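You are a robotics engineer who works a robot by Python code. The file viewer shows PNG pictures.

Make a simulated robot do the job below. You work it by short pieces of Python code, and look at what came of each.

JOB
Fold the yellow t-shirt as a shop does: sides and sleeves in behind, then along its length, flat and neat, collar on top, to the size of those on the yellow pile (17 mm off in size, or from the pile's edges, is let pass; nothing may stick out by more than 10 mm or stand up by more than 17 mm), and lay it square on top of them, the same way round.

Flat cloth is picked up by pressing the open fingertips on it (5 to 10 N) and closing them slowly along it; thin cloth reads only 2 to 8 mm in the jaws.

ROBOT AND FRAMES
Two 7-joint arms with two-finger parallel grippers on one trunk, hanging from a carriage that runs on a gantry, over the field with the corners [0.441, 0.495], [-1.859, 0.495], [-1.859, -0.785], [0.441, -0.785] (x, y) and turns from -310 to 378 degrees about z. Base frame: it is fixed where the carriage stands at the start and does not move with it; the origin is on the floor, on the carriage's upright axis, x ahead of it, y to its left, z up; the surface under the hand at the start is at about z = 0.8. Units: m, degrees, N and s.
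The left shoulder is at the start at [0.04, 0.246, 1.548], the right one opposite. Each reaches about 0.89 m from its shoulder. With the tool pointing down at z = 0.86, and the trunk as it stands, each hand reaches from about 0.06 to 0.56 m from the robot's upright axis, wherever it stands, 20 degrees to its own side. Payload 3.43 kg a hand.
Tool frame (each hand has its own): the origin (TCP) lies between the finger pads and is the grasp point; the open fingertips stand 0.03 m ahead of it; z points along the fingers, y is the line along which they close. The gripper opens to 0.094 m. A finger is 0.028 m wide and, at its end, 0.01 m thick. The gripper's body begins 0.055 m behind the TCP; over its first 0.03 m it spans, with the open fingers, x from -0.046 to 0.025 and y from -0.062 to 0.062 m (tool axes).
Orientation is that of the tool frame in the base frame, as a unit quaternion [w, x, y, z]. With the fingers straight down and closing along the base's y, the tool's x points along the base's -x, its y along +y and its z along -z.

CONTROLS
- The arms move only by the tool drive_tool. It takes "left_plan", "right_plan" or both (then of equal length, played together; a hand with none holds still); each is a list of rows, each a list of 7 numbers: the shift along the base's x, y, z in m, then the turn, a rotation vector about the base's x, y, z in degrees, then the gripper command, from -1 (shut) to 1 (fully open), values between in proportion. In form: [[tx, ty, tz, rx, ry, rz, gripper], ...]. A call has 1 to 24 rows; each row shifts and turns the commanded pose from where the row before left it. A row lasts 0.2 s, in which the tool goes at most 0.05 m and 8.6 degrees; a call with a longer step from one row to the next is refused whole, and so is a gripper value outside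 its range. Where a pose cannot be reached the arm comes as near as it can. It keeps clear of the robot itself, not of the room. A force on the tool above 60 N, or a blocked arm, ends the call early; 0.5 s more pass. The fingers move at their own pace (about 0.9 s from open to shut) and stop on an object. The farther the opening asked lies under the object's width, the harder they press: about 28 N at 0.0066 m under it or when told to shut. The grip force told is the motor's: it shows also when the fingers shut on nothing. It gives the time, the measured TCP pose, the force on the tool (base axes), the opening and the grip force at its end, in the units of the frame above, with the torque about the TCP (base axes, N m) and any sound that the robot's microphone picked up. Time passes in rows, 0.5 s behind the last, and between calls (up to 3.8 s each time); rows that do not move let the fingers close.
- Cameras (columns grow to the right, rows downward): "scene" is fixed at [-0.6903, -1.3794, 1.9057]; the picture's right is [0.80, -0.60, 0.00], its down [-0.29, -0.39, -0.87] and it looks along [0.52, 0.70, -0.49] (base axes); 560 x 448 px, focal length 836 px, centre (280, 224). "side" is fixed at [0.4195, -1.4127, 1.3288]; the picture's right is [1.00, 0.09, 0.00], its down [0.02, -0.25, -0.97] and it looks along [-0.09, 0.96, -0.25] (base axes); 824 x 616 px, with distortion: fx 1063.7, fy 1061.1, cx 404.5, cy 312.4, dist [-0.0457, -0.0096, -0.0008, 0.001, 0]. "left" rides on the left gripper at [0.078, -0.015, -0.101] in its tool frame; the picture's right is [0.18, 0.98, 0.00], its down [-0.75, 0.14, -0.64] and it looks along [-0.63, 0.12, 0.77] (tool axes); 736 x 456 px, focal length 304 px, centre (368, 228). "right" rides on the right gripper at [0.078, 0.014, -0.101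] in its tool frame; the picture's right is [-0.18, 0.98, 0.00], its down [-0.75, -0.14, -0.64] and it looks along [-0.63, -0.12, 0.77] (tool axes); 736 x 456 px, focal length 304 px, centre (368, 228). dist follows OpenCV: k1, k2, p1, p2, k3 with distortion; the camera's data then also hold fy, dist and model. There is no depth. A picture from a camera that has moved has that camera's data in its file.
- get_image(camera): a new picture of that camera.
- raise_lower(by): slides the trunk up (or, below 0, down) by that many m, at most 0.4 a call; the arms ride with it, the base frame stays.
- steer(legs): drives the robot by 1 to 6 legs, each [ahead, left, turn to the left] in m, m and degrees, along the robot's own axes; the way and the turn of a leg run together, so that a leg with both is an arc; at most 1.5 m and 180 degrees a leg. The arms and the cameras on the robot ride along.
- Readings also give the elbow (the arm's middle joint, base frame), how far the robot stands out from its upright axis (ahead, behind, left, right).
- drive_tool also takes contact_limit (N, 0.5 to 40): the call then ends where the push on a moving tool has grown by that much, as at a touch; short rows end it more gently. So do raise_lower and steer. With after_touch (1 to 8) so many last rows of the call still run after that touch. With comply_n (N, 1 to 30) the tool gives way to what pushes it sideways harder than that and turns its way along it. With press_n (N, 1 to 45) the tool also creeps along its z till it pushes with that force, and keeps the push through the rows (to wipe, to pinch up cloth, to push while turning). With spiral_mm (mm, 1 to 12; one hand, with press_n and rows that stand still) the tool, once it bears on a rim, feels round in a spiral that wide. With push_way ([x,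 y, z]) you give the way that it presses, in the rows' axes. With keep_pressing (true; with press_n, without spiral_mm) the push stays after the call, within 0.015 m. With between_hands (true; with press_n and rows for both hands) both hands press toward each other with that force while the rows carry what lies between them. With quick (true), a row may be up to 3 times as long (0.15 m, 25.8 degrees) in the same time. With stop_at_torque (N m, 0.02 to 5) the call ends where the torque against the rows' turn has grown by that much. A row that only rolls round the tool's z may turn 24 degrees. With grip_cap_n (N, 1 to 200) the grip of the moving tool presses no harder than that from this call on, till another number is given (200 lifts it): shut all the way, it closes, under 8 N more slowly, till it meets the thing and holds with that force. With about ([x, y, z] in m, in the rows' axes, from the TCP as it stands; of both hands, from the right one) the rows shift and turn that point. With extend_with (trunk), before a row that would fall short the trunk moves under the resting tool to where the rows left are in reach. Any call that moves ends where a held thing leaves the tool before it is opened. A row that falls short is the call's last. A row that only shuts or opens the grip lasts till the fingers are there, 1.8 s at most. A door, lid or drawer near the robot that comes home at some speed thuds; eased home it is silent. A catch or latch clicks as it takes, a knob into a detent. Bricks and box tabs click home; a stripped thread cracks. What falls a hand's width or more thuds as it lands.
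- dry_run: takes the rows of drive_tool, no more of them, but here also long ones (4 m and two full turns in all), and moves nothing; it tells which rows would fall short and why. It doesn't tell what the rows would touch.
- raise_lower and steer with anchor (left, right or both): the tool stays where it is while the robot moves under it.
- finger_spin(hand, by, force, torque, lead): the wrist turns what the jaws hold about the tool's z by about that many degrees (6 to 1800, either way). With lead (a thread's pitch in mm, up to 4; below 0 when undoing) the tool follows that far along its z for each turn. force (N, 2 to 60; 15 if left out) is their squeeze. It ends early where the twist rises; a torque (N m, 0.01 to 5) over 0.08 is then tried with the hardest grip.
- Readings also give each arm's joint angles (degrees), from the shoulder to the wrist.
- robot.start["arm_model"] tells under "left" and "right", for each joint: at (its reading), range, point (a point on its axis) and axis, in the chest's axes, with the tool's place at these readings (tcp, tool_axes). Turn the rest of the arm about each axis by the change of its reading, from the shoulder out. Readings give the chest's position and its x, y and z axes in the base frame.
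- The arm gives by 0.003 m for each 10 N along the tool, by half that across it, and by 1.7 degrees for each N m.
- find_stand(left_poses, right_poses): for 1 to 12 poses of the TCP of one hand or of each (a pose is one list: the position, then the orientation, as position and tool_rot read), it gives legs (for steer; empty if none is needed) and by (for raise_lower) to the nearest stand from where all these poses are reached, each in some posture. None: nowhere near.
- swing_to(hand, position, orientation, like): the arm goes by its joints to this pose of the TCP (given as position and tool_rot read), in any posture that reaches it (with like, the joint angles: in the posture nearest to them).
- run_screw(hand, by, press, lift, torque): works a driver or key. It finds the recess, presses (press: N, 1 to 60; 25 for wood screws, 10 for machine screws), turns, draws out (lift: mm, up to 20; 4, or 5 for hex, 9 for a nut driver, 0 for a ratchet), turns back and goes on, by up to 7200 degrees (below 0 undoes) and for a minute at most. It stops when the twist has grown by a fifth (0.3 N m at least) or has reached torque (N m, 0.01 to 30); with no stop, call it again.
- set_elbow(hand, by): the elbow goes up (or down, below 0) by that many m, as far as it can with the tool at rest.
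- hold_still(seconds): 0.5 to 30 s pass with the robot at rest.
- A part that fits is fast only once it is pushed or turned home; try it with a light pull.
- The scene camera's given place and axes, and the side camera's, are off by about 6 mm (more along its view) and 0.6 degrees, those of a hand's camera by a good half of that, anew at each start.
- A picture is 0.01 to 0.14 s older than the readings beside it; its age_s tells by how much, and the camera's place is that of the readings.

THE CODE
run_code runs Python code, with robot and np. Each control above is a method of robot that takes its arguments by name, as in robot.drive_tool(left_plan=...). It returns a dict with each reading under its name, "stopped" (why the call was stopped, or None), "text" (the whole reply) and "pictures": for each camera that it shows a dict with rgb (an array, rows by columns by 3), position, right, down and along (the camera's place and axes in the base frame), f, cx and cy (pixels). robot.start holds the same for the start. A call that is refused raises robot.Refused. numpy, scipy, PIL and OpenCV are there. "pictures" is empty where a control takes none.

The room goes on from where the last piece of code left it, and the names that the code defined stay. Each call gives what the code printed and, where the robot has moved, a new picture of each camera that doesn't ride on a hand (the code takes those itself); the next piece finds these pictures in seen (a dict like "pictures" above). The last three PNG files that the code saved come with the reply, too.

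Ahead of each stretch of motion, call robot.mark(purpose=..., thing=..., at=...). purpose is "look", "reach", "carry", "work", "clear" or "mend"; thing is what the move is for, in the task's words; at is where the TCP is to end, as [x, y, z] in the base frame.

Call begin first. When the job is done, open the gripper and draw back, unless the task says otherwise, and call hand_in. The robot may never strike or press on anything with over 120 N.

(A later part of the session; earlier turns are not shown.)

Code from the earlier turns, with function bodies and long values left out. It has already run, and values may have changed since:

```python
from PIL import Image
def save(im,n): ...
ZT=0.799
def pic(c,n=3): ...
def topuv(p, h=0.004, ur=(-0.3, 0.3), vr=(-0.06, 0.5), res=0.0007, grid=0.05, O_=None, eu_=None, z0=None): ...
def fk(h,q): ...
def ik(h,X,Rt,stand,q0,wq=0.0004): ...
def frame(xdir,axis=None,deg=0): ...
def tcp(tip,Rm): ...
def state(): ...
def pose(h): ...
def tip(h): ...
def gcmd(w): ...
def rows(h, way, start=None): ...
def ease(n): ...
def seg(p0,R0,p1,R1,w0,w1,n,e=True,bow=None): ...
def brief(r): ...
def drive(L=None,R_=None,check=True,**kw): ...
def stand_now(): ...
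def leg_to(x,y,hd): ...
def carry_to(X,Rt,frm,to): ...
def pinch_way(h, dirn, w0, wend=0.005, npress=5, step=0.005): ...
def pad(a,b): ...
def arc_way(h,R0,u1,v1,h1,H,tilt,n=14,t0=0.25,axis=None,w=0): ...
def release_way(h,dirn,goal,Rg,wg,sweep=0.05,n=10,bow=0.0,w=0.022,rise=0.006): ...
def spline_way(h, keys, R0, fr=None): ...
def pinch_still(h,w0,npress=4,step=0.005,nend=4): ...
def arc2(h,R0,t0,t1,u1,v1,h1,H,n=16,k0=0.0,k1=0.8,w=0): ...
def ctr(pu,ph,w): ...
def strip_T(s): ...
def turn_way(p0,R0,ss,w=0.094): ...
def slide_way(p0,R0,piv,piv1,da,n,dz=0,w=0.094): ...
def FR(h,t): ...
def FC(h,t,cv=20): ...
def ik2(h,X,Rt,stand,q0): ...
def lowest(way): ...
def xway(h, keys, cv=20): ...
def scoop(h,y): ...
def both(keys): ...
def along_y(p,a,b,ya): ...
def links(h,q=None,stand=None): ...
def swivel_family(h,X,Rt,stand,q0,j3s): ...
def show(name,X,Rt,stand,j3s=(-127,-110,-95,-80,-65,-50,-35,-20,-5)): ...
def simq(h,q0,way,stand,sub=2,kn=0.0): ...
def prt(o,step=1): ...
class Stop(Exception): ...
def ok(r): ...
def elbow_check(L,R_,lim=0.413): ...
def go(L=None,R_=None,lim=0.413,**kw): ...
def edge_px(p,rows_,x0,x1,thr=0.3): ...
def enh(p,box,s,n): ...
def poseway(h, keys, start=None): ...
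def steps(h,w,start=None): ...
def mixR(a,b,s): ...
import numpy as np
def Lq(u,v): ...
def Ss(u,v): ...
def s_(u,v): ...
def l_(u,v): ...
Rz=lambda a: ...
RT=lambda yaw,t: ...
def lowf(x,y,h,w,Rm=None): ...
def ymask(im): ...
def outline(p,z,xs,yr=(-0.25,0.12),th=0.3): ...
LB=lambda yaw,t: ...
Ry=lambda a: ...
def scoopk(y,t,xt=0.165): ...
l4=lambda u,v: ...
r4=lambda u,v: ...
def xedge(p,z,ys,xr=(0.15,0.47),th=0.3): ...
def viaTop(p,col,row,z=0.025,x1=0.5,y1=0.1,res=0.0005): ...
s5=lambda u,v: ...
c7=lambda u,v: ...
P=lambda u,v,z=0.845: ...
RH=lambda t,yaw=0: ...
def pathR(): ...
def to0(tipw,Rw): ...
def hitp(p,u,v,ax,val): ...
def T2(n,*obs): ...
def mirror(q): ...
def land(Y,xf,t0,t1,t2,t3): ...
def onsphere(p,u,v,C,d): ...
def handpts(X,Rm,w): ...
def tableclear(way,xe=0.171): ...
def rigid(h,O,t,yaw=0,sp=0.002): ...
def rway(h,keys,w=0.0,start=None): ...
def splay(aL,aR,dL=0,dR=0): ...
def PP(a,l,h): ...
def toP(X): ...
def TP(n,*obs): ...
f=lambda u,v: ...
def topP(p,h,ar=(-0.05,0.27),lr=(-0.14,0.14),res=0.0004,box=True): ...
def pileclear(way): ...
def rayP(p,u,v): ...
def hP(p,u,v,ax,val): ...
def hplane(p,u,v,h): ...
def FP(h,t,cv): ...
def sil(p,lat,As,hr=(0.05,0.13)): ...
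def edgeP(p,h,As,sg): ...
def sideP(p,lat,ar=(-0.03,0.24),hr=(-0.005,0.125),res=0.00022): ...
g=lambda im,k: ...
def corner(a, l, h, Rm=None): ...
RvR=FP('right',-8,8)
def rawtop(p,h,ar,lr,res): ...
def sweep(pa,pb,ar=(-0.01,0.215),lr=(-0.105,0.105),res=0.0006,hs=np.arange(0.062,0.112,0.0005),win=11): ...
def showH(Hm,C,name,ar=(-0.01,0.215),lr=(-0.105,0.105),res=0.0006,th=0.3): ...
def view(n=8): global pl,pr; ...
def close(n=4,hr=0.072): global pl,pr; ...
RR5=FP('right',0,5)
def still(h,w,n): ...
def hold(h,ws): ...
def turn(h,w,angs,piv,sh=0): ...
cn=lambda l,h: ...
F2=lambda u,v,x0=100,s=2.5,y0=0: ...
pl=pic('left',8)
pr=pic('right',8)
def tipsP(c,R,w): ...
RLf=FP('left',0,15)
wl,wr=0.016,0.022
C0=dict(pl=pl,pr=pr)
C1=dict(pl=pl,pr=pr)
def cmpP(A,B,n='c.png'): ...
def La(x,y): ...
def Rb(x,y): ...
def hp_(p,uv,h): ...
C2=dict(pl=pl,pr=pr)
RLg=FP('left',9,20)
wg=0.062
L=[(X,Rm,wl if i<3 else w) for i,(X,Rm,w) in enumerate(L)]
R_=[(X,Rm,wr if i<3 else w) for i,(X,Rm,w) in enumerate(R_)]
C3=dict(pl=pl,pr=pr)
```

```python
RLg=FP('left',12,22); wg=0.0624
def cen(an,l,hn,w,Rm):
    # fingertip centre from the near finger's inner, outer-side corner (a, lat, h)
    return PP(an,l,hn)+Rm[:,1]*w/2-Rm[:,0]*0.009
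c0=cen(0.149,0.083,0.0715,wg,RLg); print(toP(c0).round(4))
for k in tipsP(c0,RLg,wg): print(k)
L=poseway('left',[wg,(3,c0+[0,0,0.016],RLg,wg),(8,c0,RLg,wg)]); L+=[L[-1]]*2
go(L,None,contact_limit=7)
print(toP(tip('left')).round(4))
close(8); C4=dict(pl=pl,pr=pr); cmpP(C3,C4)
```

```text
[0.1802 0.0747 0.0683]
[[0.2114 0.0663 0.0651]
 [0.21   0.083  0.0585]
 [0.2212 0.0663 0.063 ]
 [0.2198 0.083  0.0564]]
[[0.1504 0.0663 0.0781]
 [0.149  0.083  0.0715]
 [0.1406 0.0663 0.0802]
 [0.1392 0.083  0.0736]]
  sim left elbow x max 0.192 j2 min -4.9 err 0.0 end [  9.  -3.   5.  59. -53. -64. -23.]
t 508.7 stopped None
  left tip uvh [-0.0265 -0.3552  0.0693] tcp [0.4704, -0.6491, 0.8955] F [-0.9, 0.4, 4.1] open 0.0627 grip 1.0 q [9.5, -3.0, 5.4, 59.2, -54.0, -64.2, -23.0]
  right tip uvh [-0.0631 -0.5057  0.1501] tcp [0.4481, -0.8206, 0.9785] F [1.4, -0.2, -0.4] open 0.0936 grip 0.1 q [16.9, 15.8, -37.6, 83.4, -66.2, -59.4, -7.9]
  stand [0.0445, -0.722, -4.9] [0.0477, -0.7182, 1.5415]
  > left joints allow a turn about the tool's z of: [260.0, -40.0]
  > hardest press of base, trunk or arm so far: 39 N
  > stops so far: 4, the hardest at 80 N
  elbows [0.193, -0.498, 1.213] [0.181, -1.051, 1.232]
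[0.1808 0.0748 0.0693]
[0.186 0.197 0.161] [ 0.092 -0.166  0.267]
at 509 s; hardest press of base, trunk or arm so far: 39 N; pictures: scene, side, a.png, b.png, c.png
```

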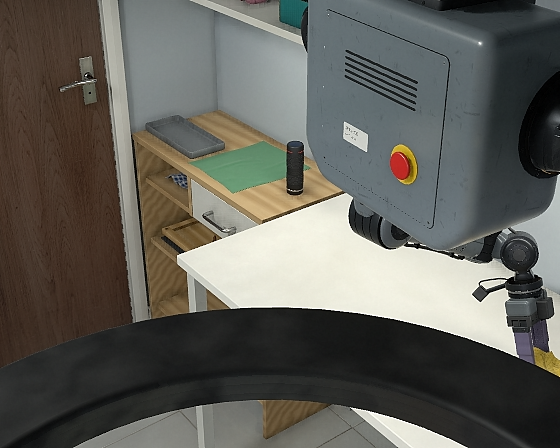

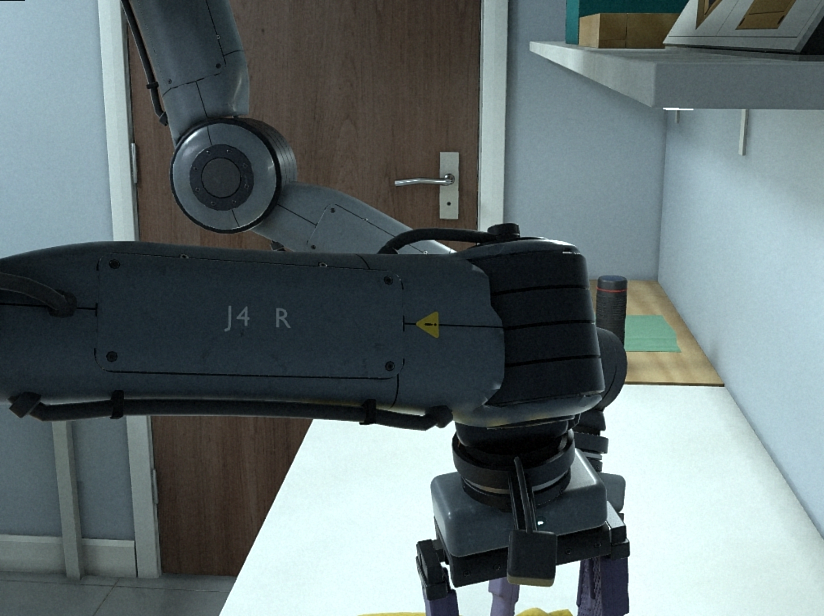

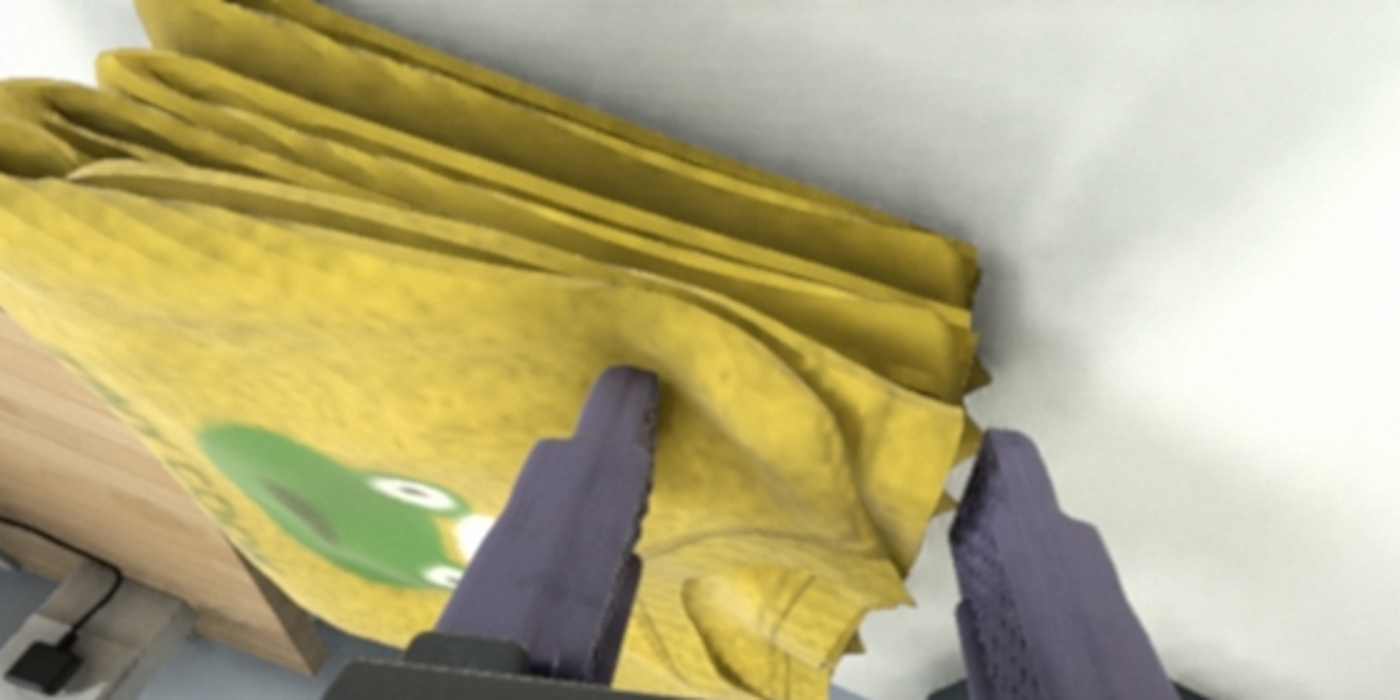

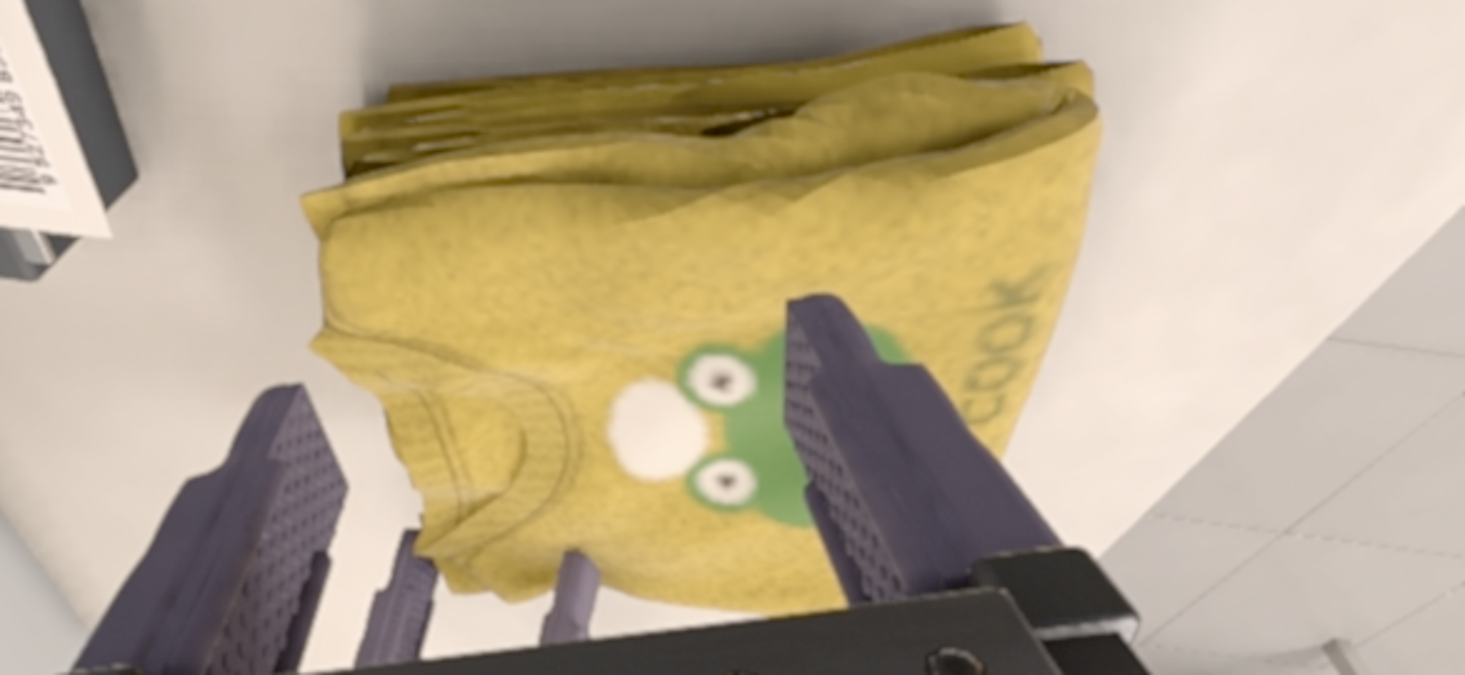

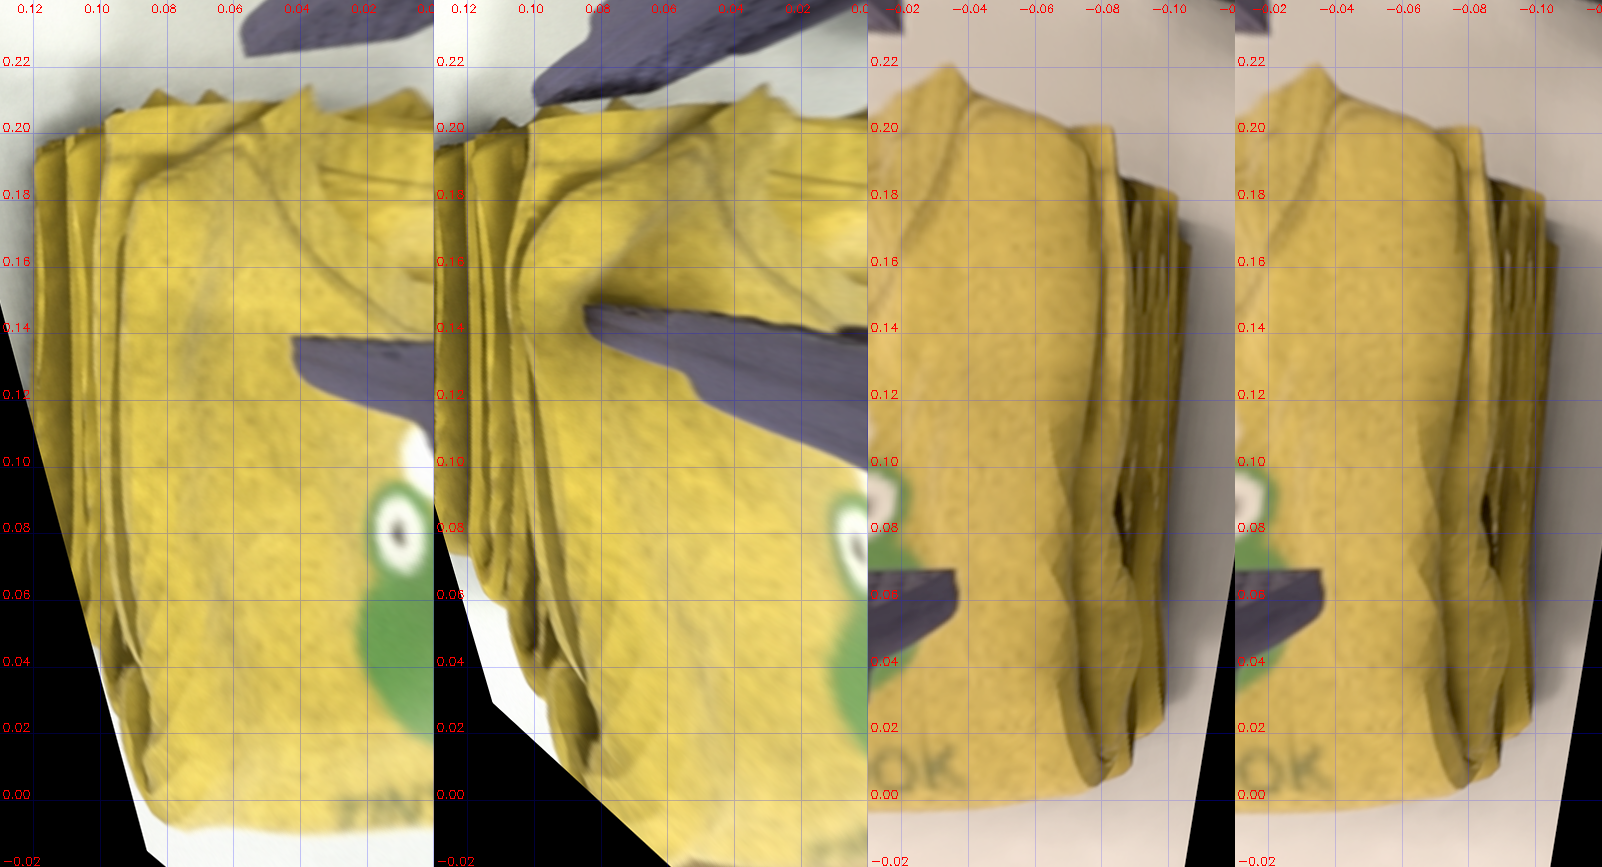

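```python
ws=[0.0584,0.0584,0.0584,0.0544,0.0544,0.0544,0.0504,0.0504,0.0504,0.0504]
L=[]
for i,w in enumerate(ws):
    s=min((i+1)/9,1); c=cen(0.149+0.008*s,0.083-0.001*s,0.0722,0.0624-0.012*s,RLg); L.append((tcp(c,RLg),RLg,w))
robot.mark(purpose='work',thing="yellow t-shirt: stroke the top half forward over the hem",at=[float(v) for v in L[-1][0]])
go(L,None)
print(toP(tip('left')).round(4))
close(8); C5=dict(pl=pl,pr=pr); cmpP(C4,C5)
```

```text
sim left elbow x max 0.194 j2 min -3.1 err 0.0 end [ 10.  -3.   5.  59. -54. -64. -23.]
t 511.5 stopped None
  left tip uvh [-0.026  -0.3558  0.0698] tcp [0.4712, -0.6497, 0.896] F [-2.2, 0.1, 5.2] open 0.0495 grip 2.0 q [9.9, -3.1, 5.6, 58.8, -54.1, -64.7, -22.7]
  right tip uvh [-0.0632 -0.5057  0.1501] tcp [0.448, -0.8206, 0.9785] F [1.8, 0.0, -0.5] open 0.0936 grip 0.1 q [16.9, 15.8, -37.6, 83.4, -66.3, -59.4, -7.9]
  stand [0.0445, -0.722, -4.9] [0.0476, -0.7182, 1.5415]
  > left joints allow a turn about the tool's z of: [260.0, -40.0]
  > hardest press of base, trunk or arm so far: 39 N
  > stops so far: 4, the hardest at 80 N
  elbows [0.195, -0.499, 1.214] [0.181, -1.05, 1.232]
[0.1812 0.0741 0.0698]
[0.187 0.196 0.162] [ 0.092 -0.166  0.267]
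at 512 s; hardest press of base, trunk or arm so far: 39 N; pictures: scene, side, a.png, b.png, c.png
```

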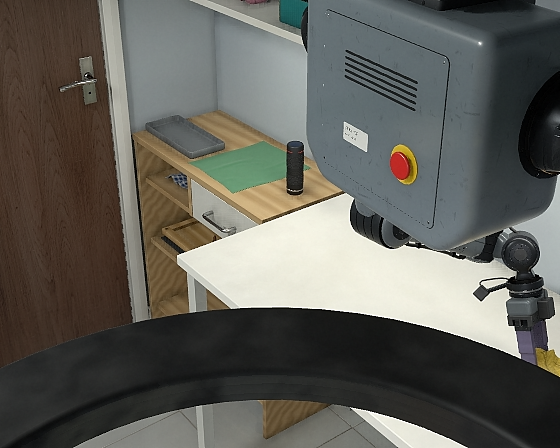

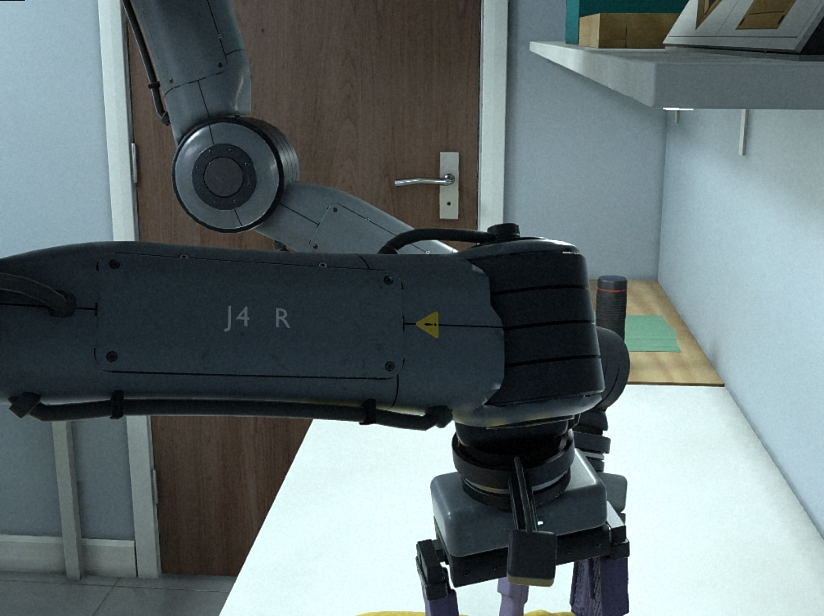

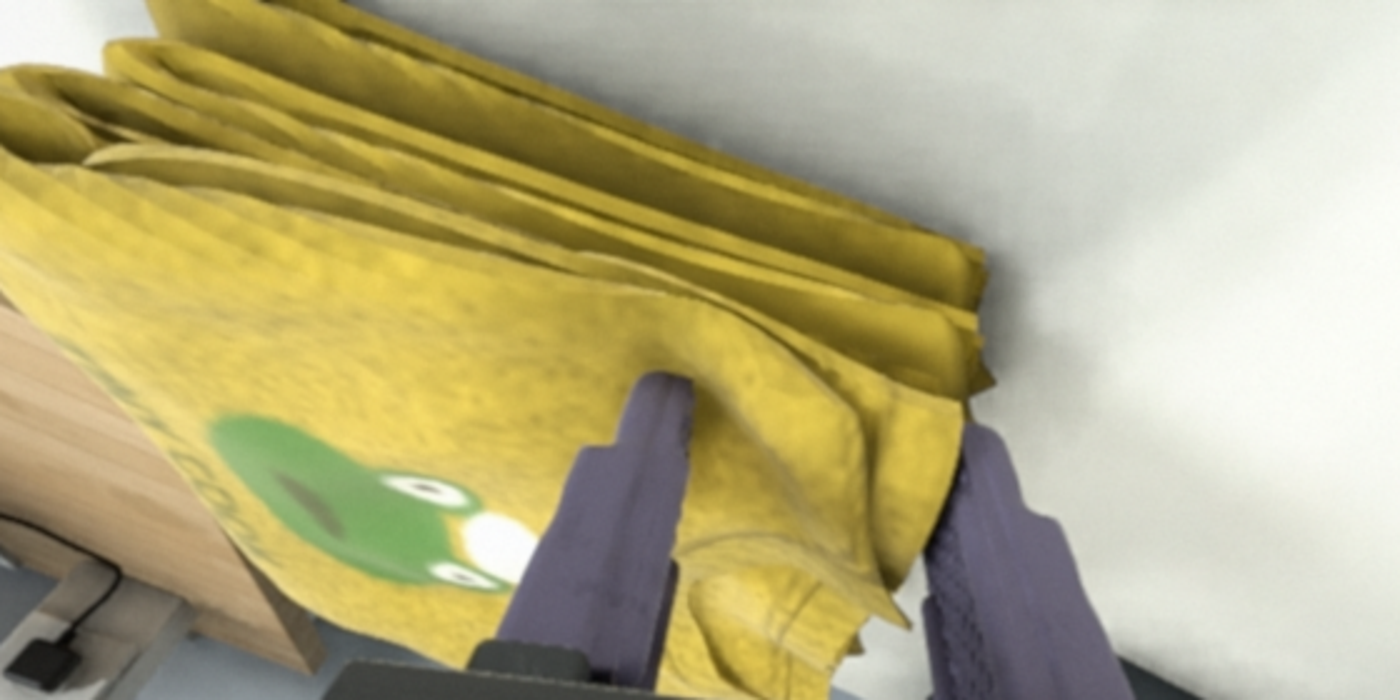

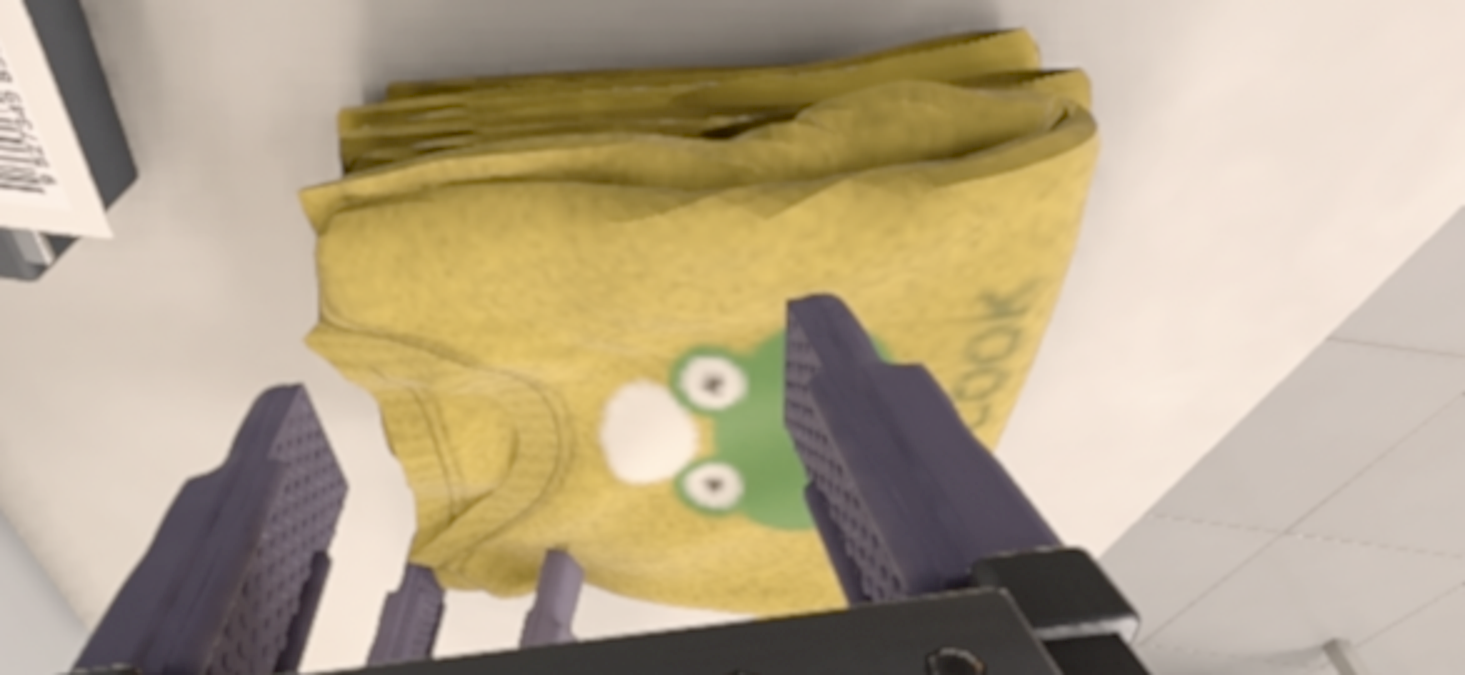

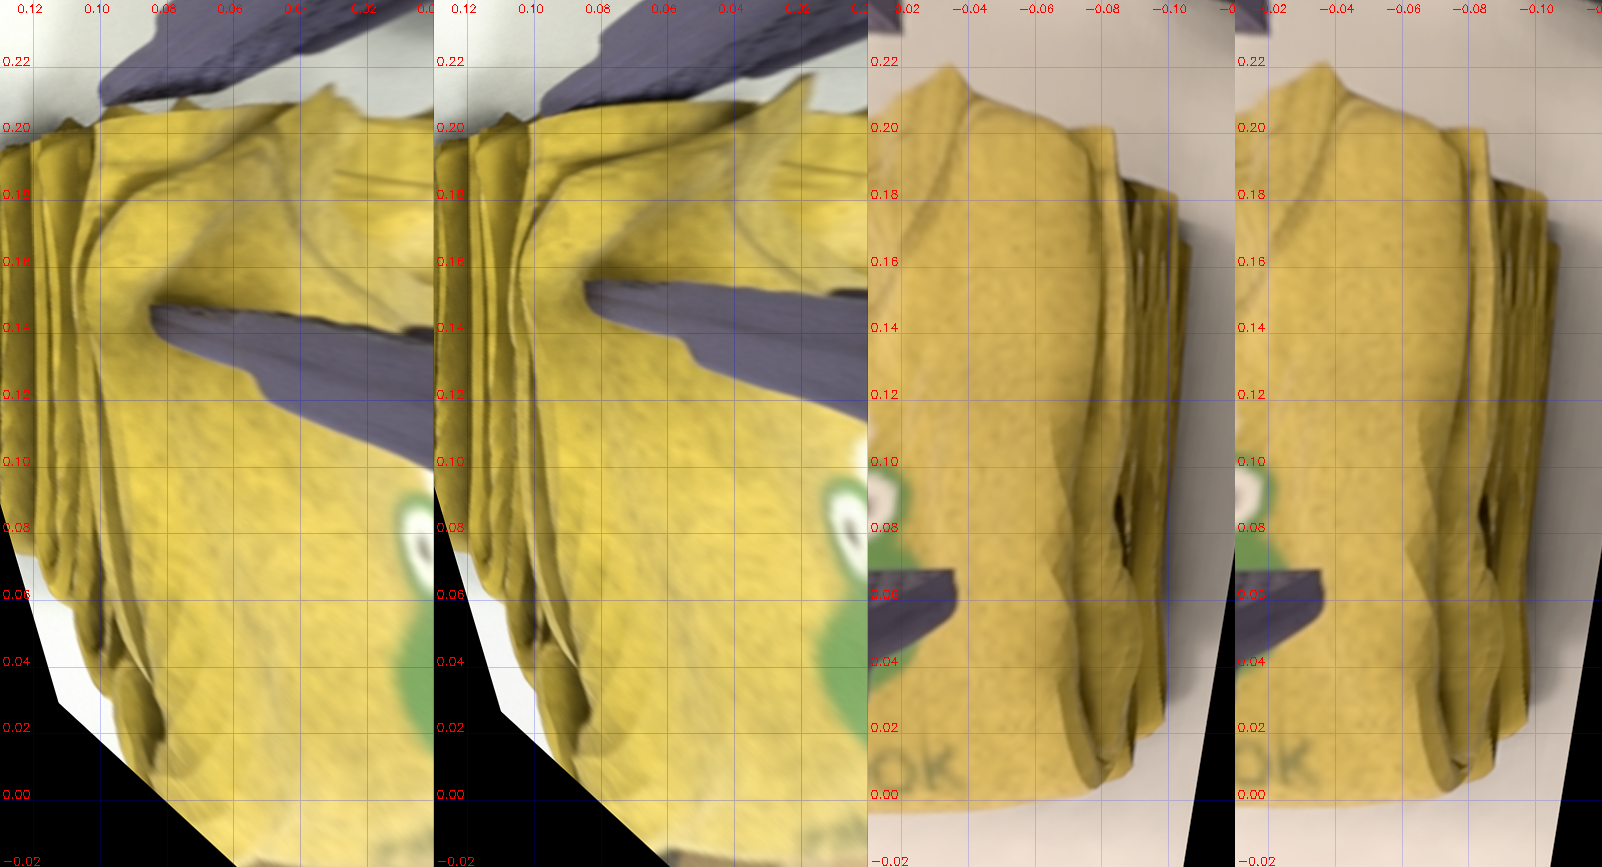

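```python
ws=[0.0459,0.0459,0.0459,0.0419,0.0419,0.0419,0.0379,0.0379,0.0379,0.0379]
L=[]
for i,w in enumerate(ws):
    s=min((i+1)/9,1); c=cen(0.157+0.0105*s,0.082-0.001*s,0.0725,0.0495-0.012*s,RLg); L.append((tcp(c,RLg),RLg,w))
go(L,None)
print(toP(tip('left')).round(4))
close(8); C6=dict(pl=pl,pr=pr); cmpP(C5,C6)
```

```text
sim left elbow x max 0.198 j2 min -3.1 err 0.0 end [ 10.  -3.   6.  59. -54. -65. -23.]
t 513.8 stopped None
  left tip uvh [-0.0217 -0.357   0.0715] tcp [0.4755, -0.6503, 0.8977] F [-3.4, -0.2, 3.6] open 0.0375 grip 2.3 q [10.3, -3.1, 5.4, 58.7, -53.8, -64.5, -22.7]
  right tip uvh [-0.0634 -0.5057  0.1501] tcp [0.4478, -0.8206, 0.9785] F [2.2, 0.0, -0.7] open 0.0936 grip 0.0 q [16.9, 15.8, -37.6, 83.4, -66.3, -59.4, -7.9]
  stand [0.0445, -0.722, -4.9] [0.0475, -0.7182, 1.5415]
  > left joints allow a turn about the tool's z of: [260.0, -40.0]
  > hardest press of base, trunk or arm so far: 39 N
  > stops so far: 4, the hardest at 80 N
  elbows [0.198, -0.499, 1.214] [0.181, -1.05, 1.232]
[0.1853 0.0724 0.0715]
[0.191 0.194 0.163] [ 0.092 -0.166  0.267]
at 516 s; hardest press of base, trunk or arm so far: 39 N; pictures: scene, side, a.png, b.png, c.png
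```

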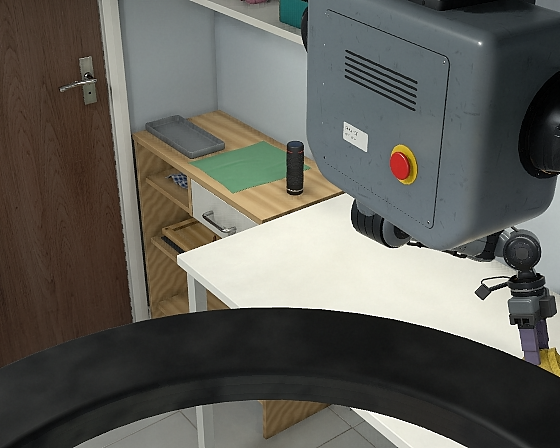

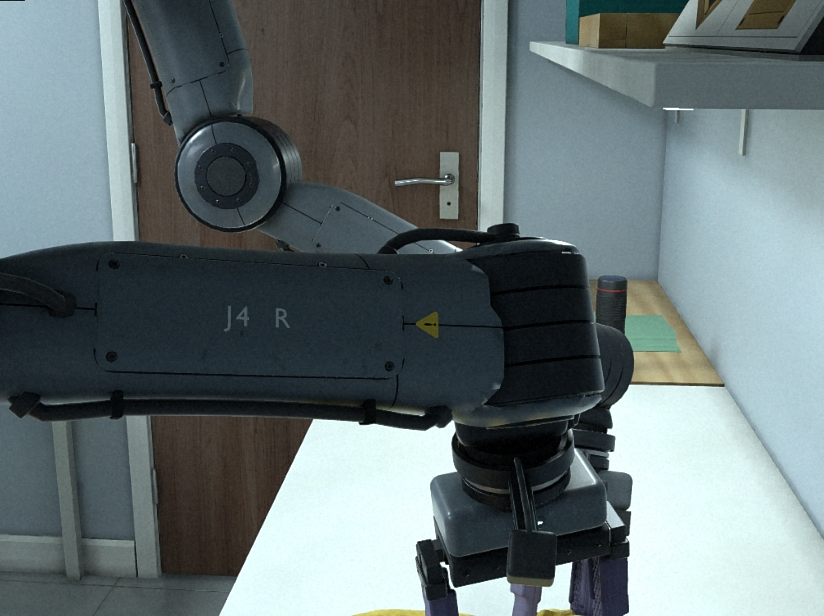

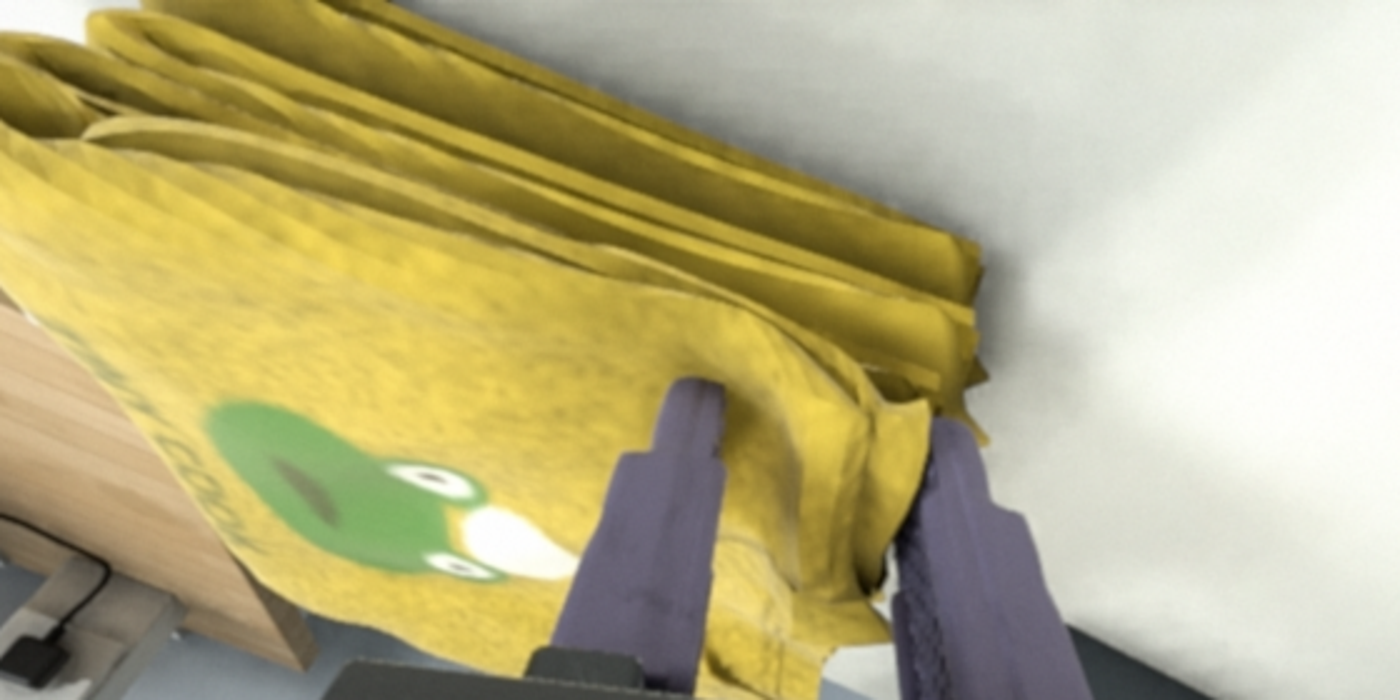

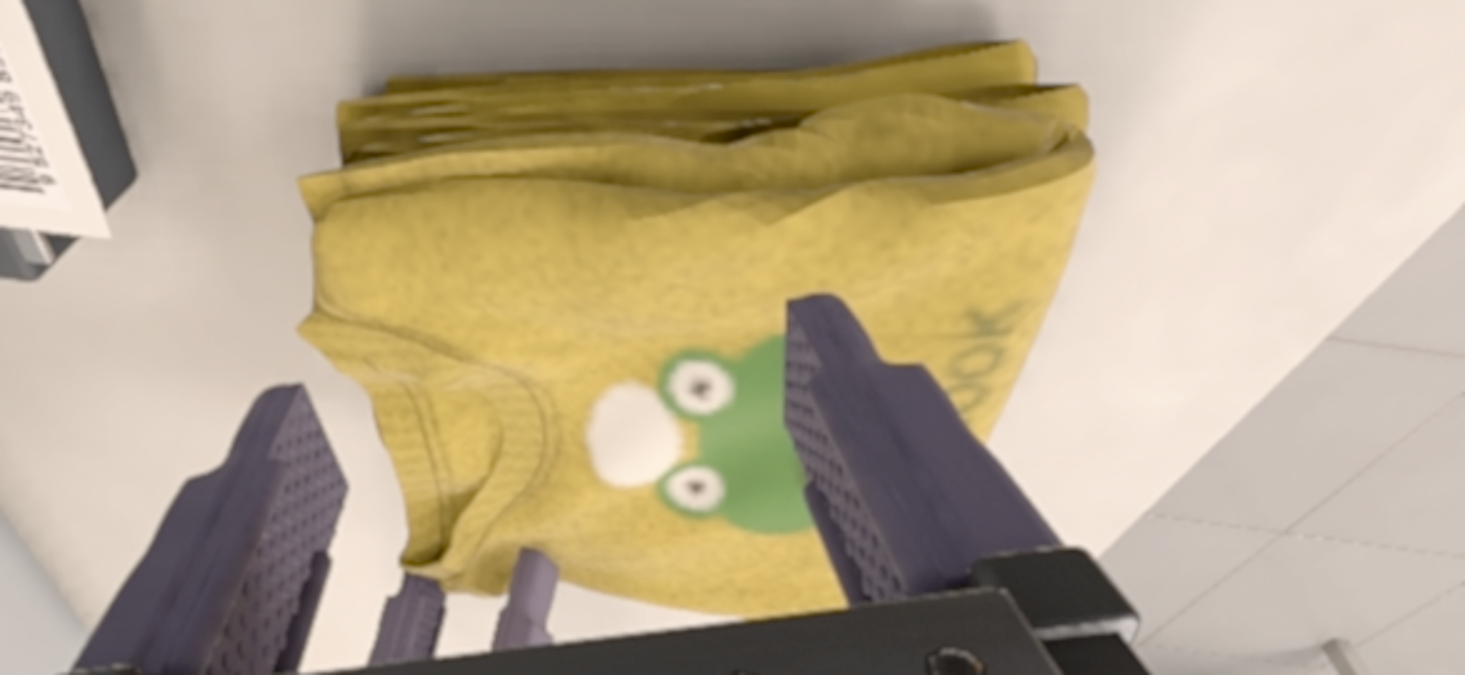

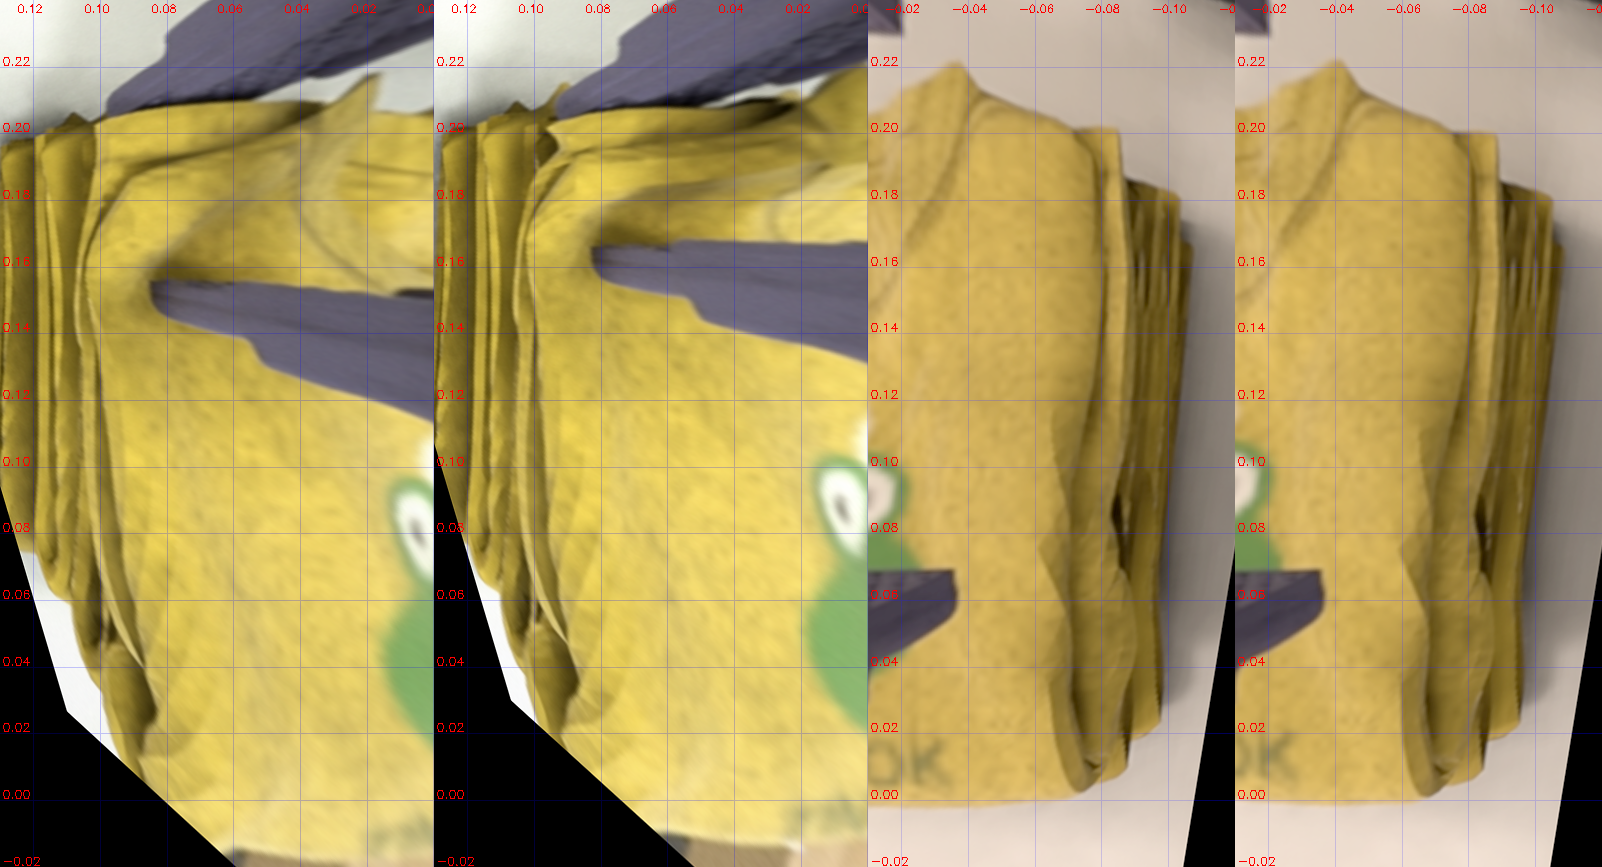

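```python
def Ra(p): return np.array(Image.fromarray(g(p['rgb'],0.6)).crop((250,15,610,135)).resize((1440,480),Image.BICUBIC))
save(np.vstack([Ra(C3['pr']),Ra(C5['pr']),Ra(C6['pr'])]),'a.png')
def Lb(p): return np.array(Image.fromarray(p['rgb']).crop((30,0,470,200)).resize((1320,600),Image.BICUBIC))
save(np.vstack([Lb(C4['pl']),Lb(C6['pl'])]),'b.png')
for n,h,a,b in (('pile1 near',.012,(1025,25),(1022,42)),('pile2 near',.033,(1082,64),(1080,86)),('pile2 far',.035,(342,114),(338,104)),('hemR',.067,(302,198),(299,179)),('neckR',.088,(310,347),(298,329)),('eyeR',.086,(722,383),(702,388)),('eyeL',.084,(727,481),(697,487)),('foldR',.078,(1093,110),(1090,150))):
    A=hp_(C3['pr'],Rb(*a),h); B=hp_(C6['pr'],Rb(*b),h); print(n,A.round(4),B.round(4),((B-A)*1000).round(1))
for n,h,a,b in (('pile2 near',.033,(102,58),(92,18)),('pile2 far',.03,(970,312),(973,310)),('hemL',.067,(962,408),(930,402)),('shL',.079,(835,420),(860,408))):
    A=hp_(C4['pl'],La(*a),h); B=hp_(C6['pl'],La(*b),h); print(n,A.round(4),B.round(4),((B-A)*1000).round(1))
```

```text
pile1 near [ 0.003  -0.0782] [ 0.0024 -0.0735] [-0.6  4.8]
pile2 near [-0.0059 -0.0741] [-0.0073 -0.0681] [-1.4  6. ]
pile2 far [ 0.1965 -0.0909] [ 0.1962 -0.0934] [-0.3 -2.5]
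hemR [ 0.2027 -0.0815] [ 0.2007 -0.0865] [-2. -5.]
neckR [ 0.2087 -0.0462] [ 0.2092 -0.0526] [ 0.5 -6.4]
eyeR [ 0.0879 -0.0199] [ 0.0935 -0.0182] [5.6 1.7]
eyeL [0.0868 0.0238] [0.0966 0.0264] [9.8 2.6]
foldR [ 0.0078 -0.0819] [ 0.0055 -0.0725] [-2.3  9.3]
pile2 near [0.0115 0.0804] [0.0174 0.0842] [5.9 3.8]
pile2 far [0.2024 0.0872] [0.208  0.0839] [ 5.7 -3.3]
hemL [0.2035 0.0985] [0.2032 0.0927] [-0.3 -5.8]
shL [0.1833 0.0992] [0.1916 0.0989] [ 8.3 -0.4]
at 516 s; hardest press of base, trunk or arm so far: 39 N; pictures: a.png, b.png
```

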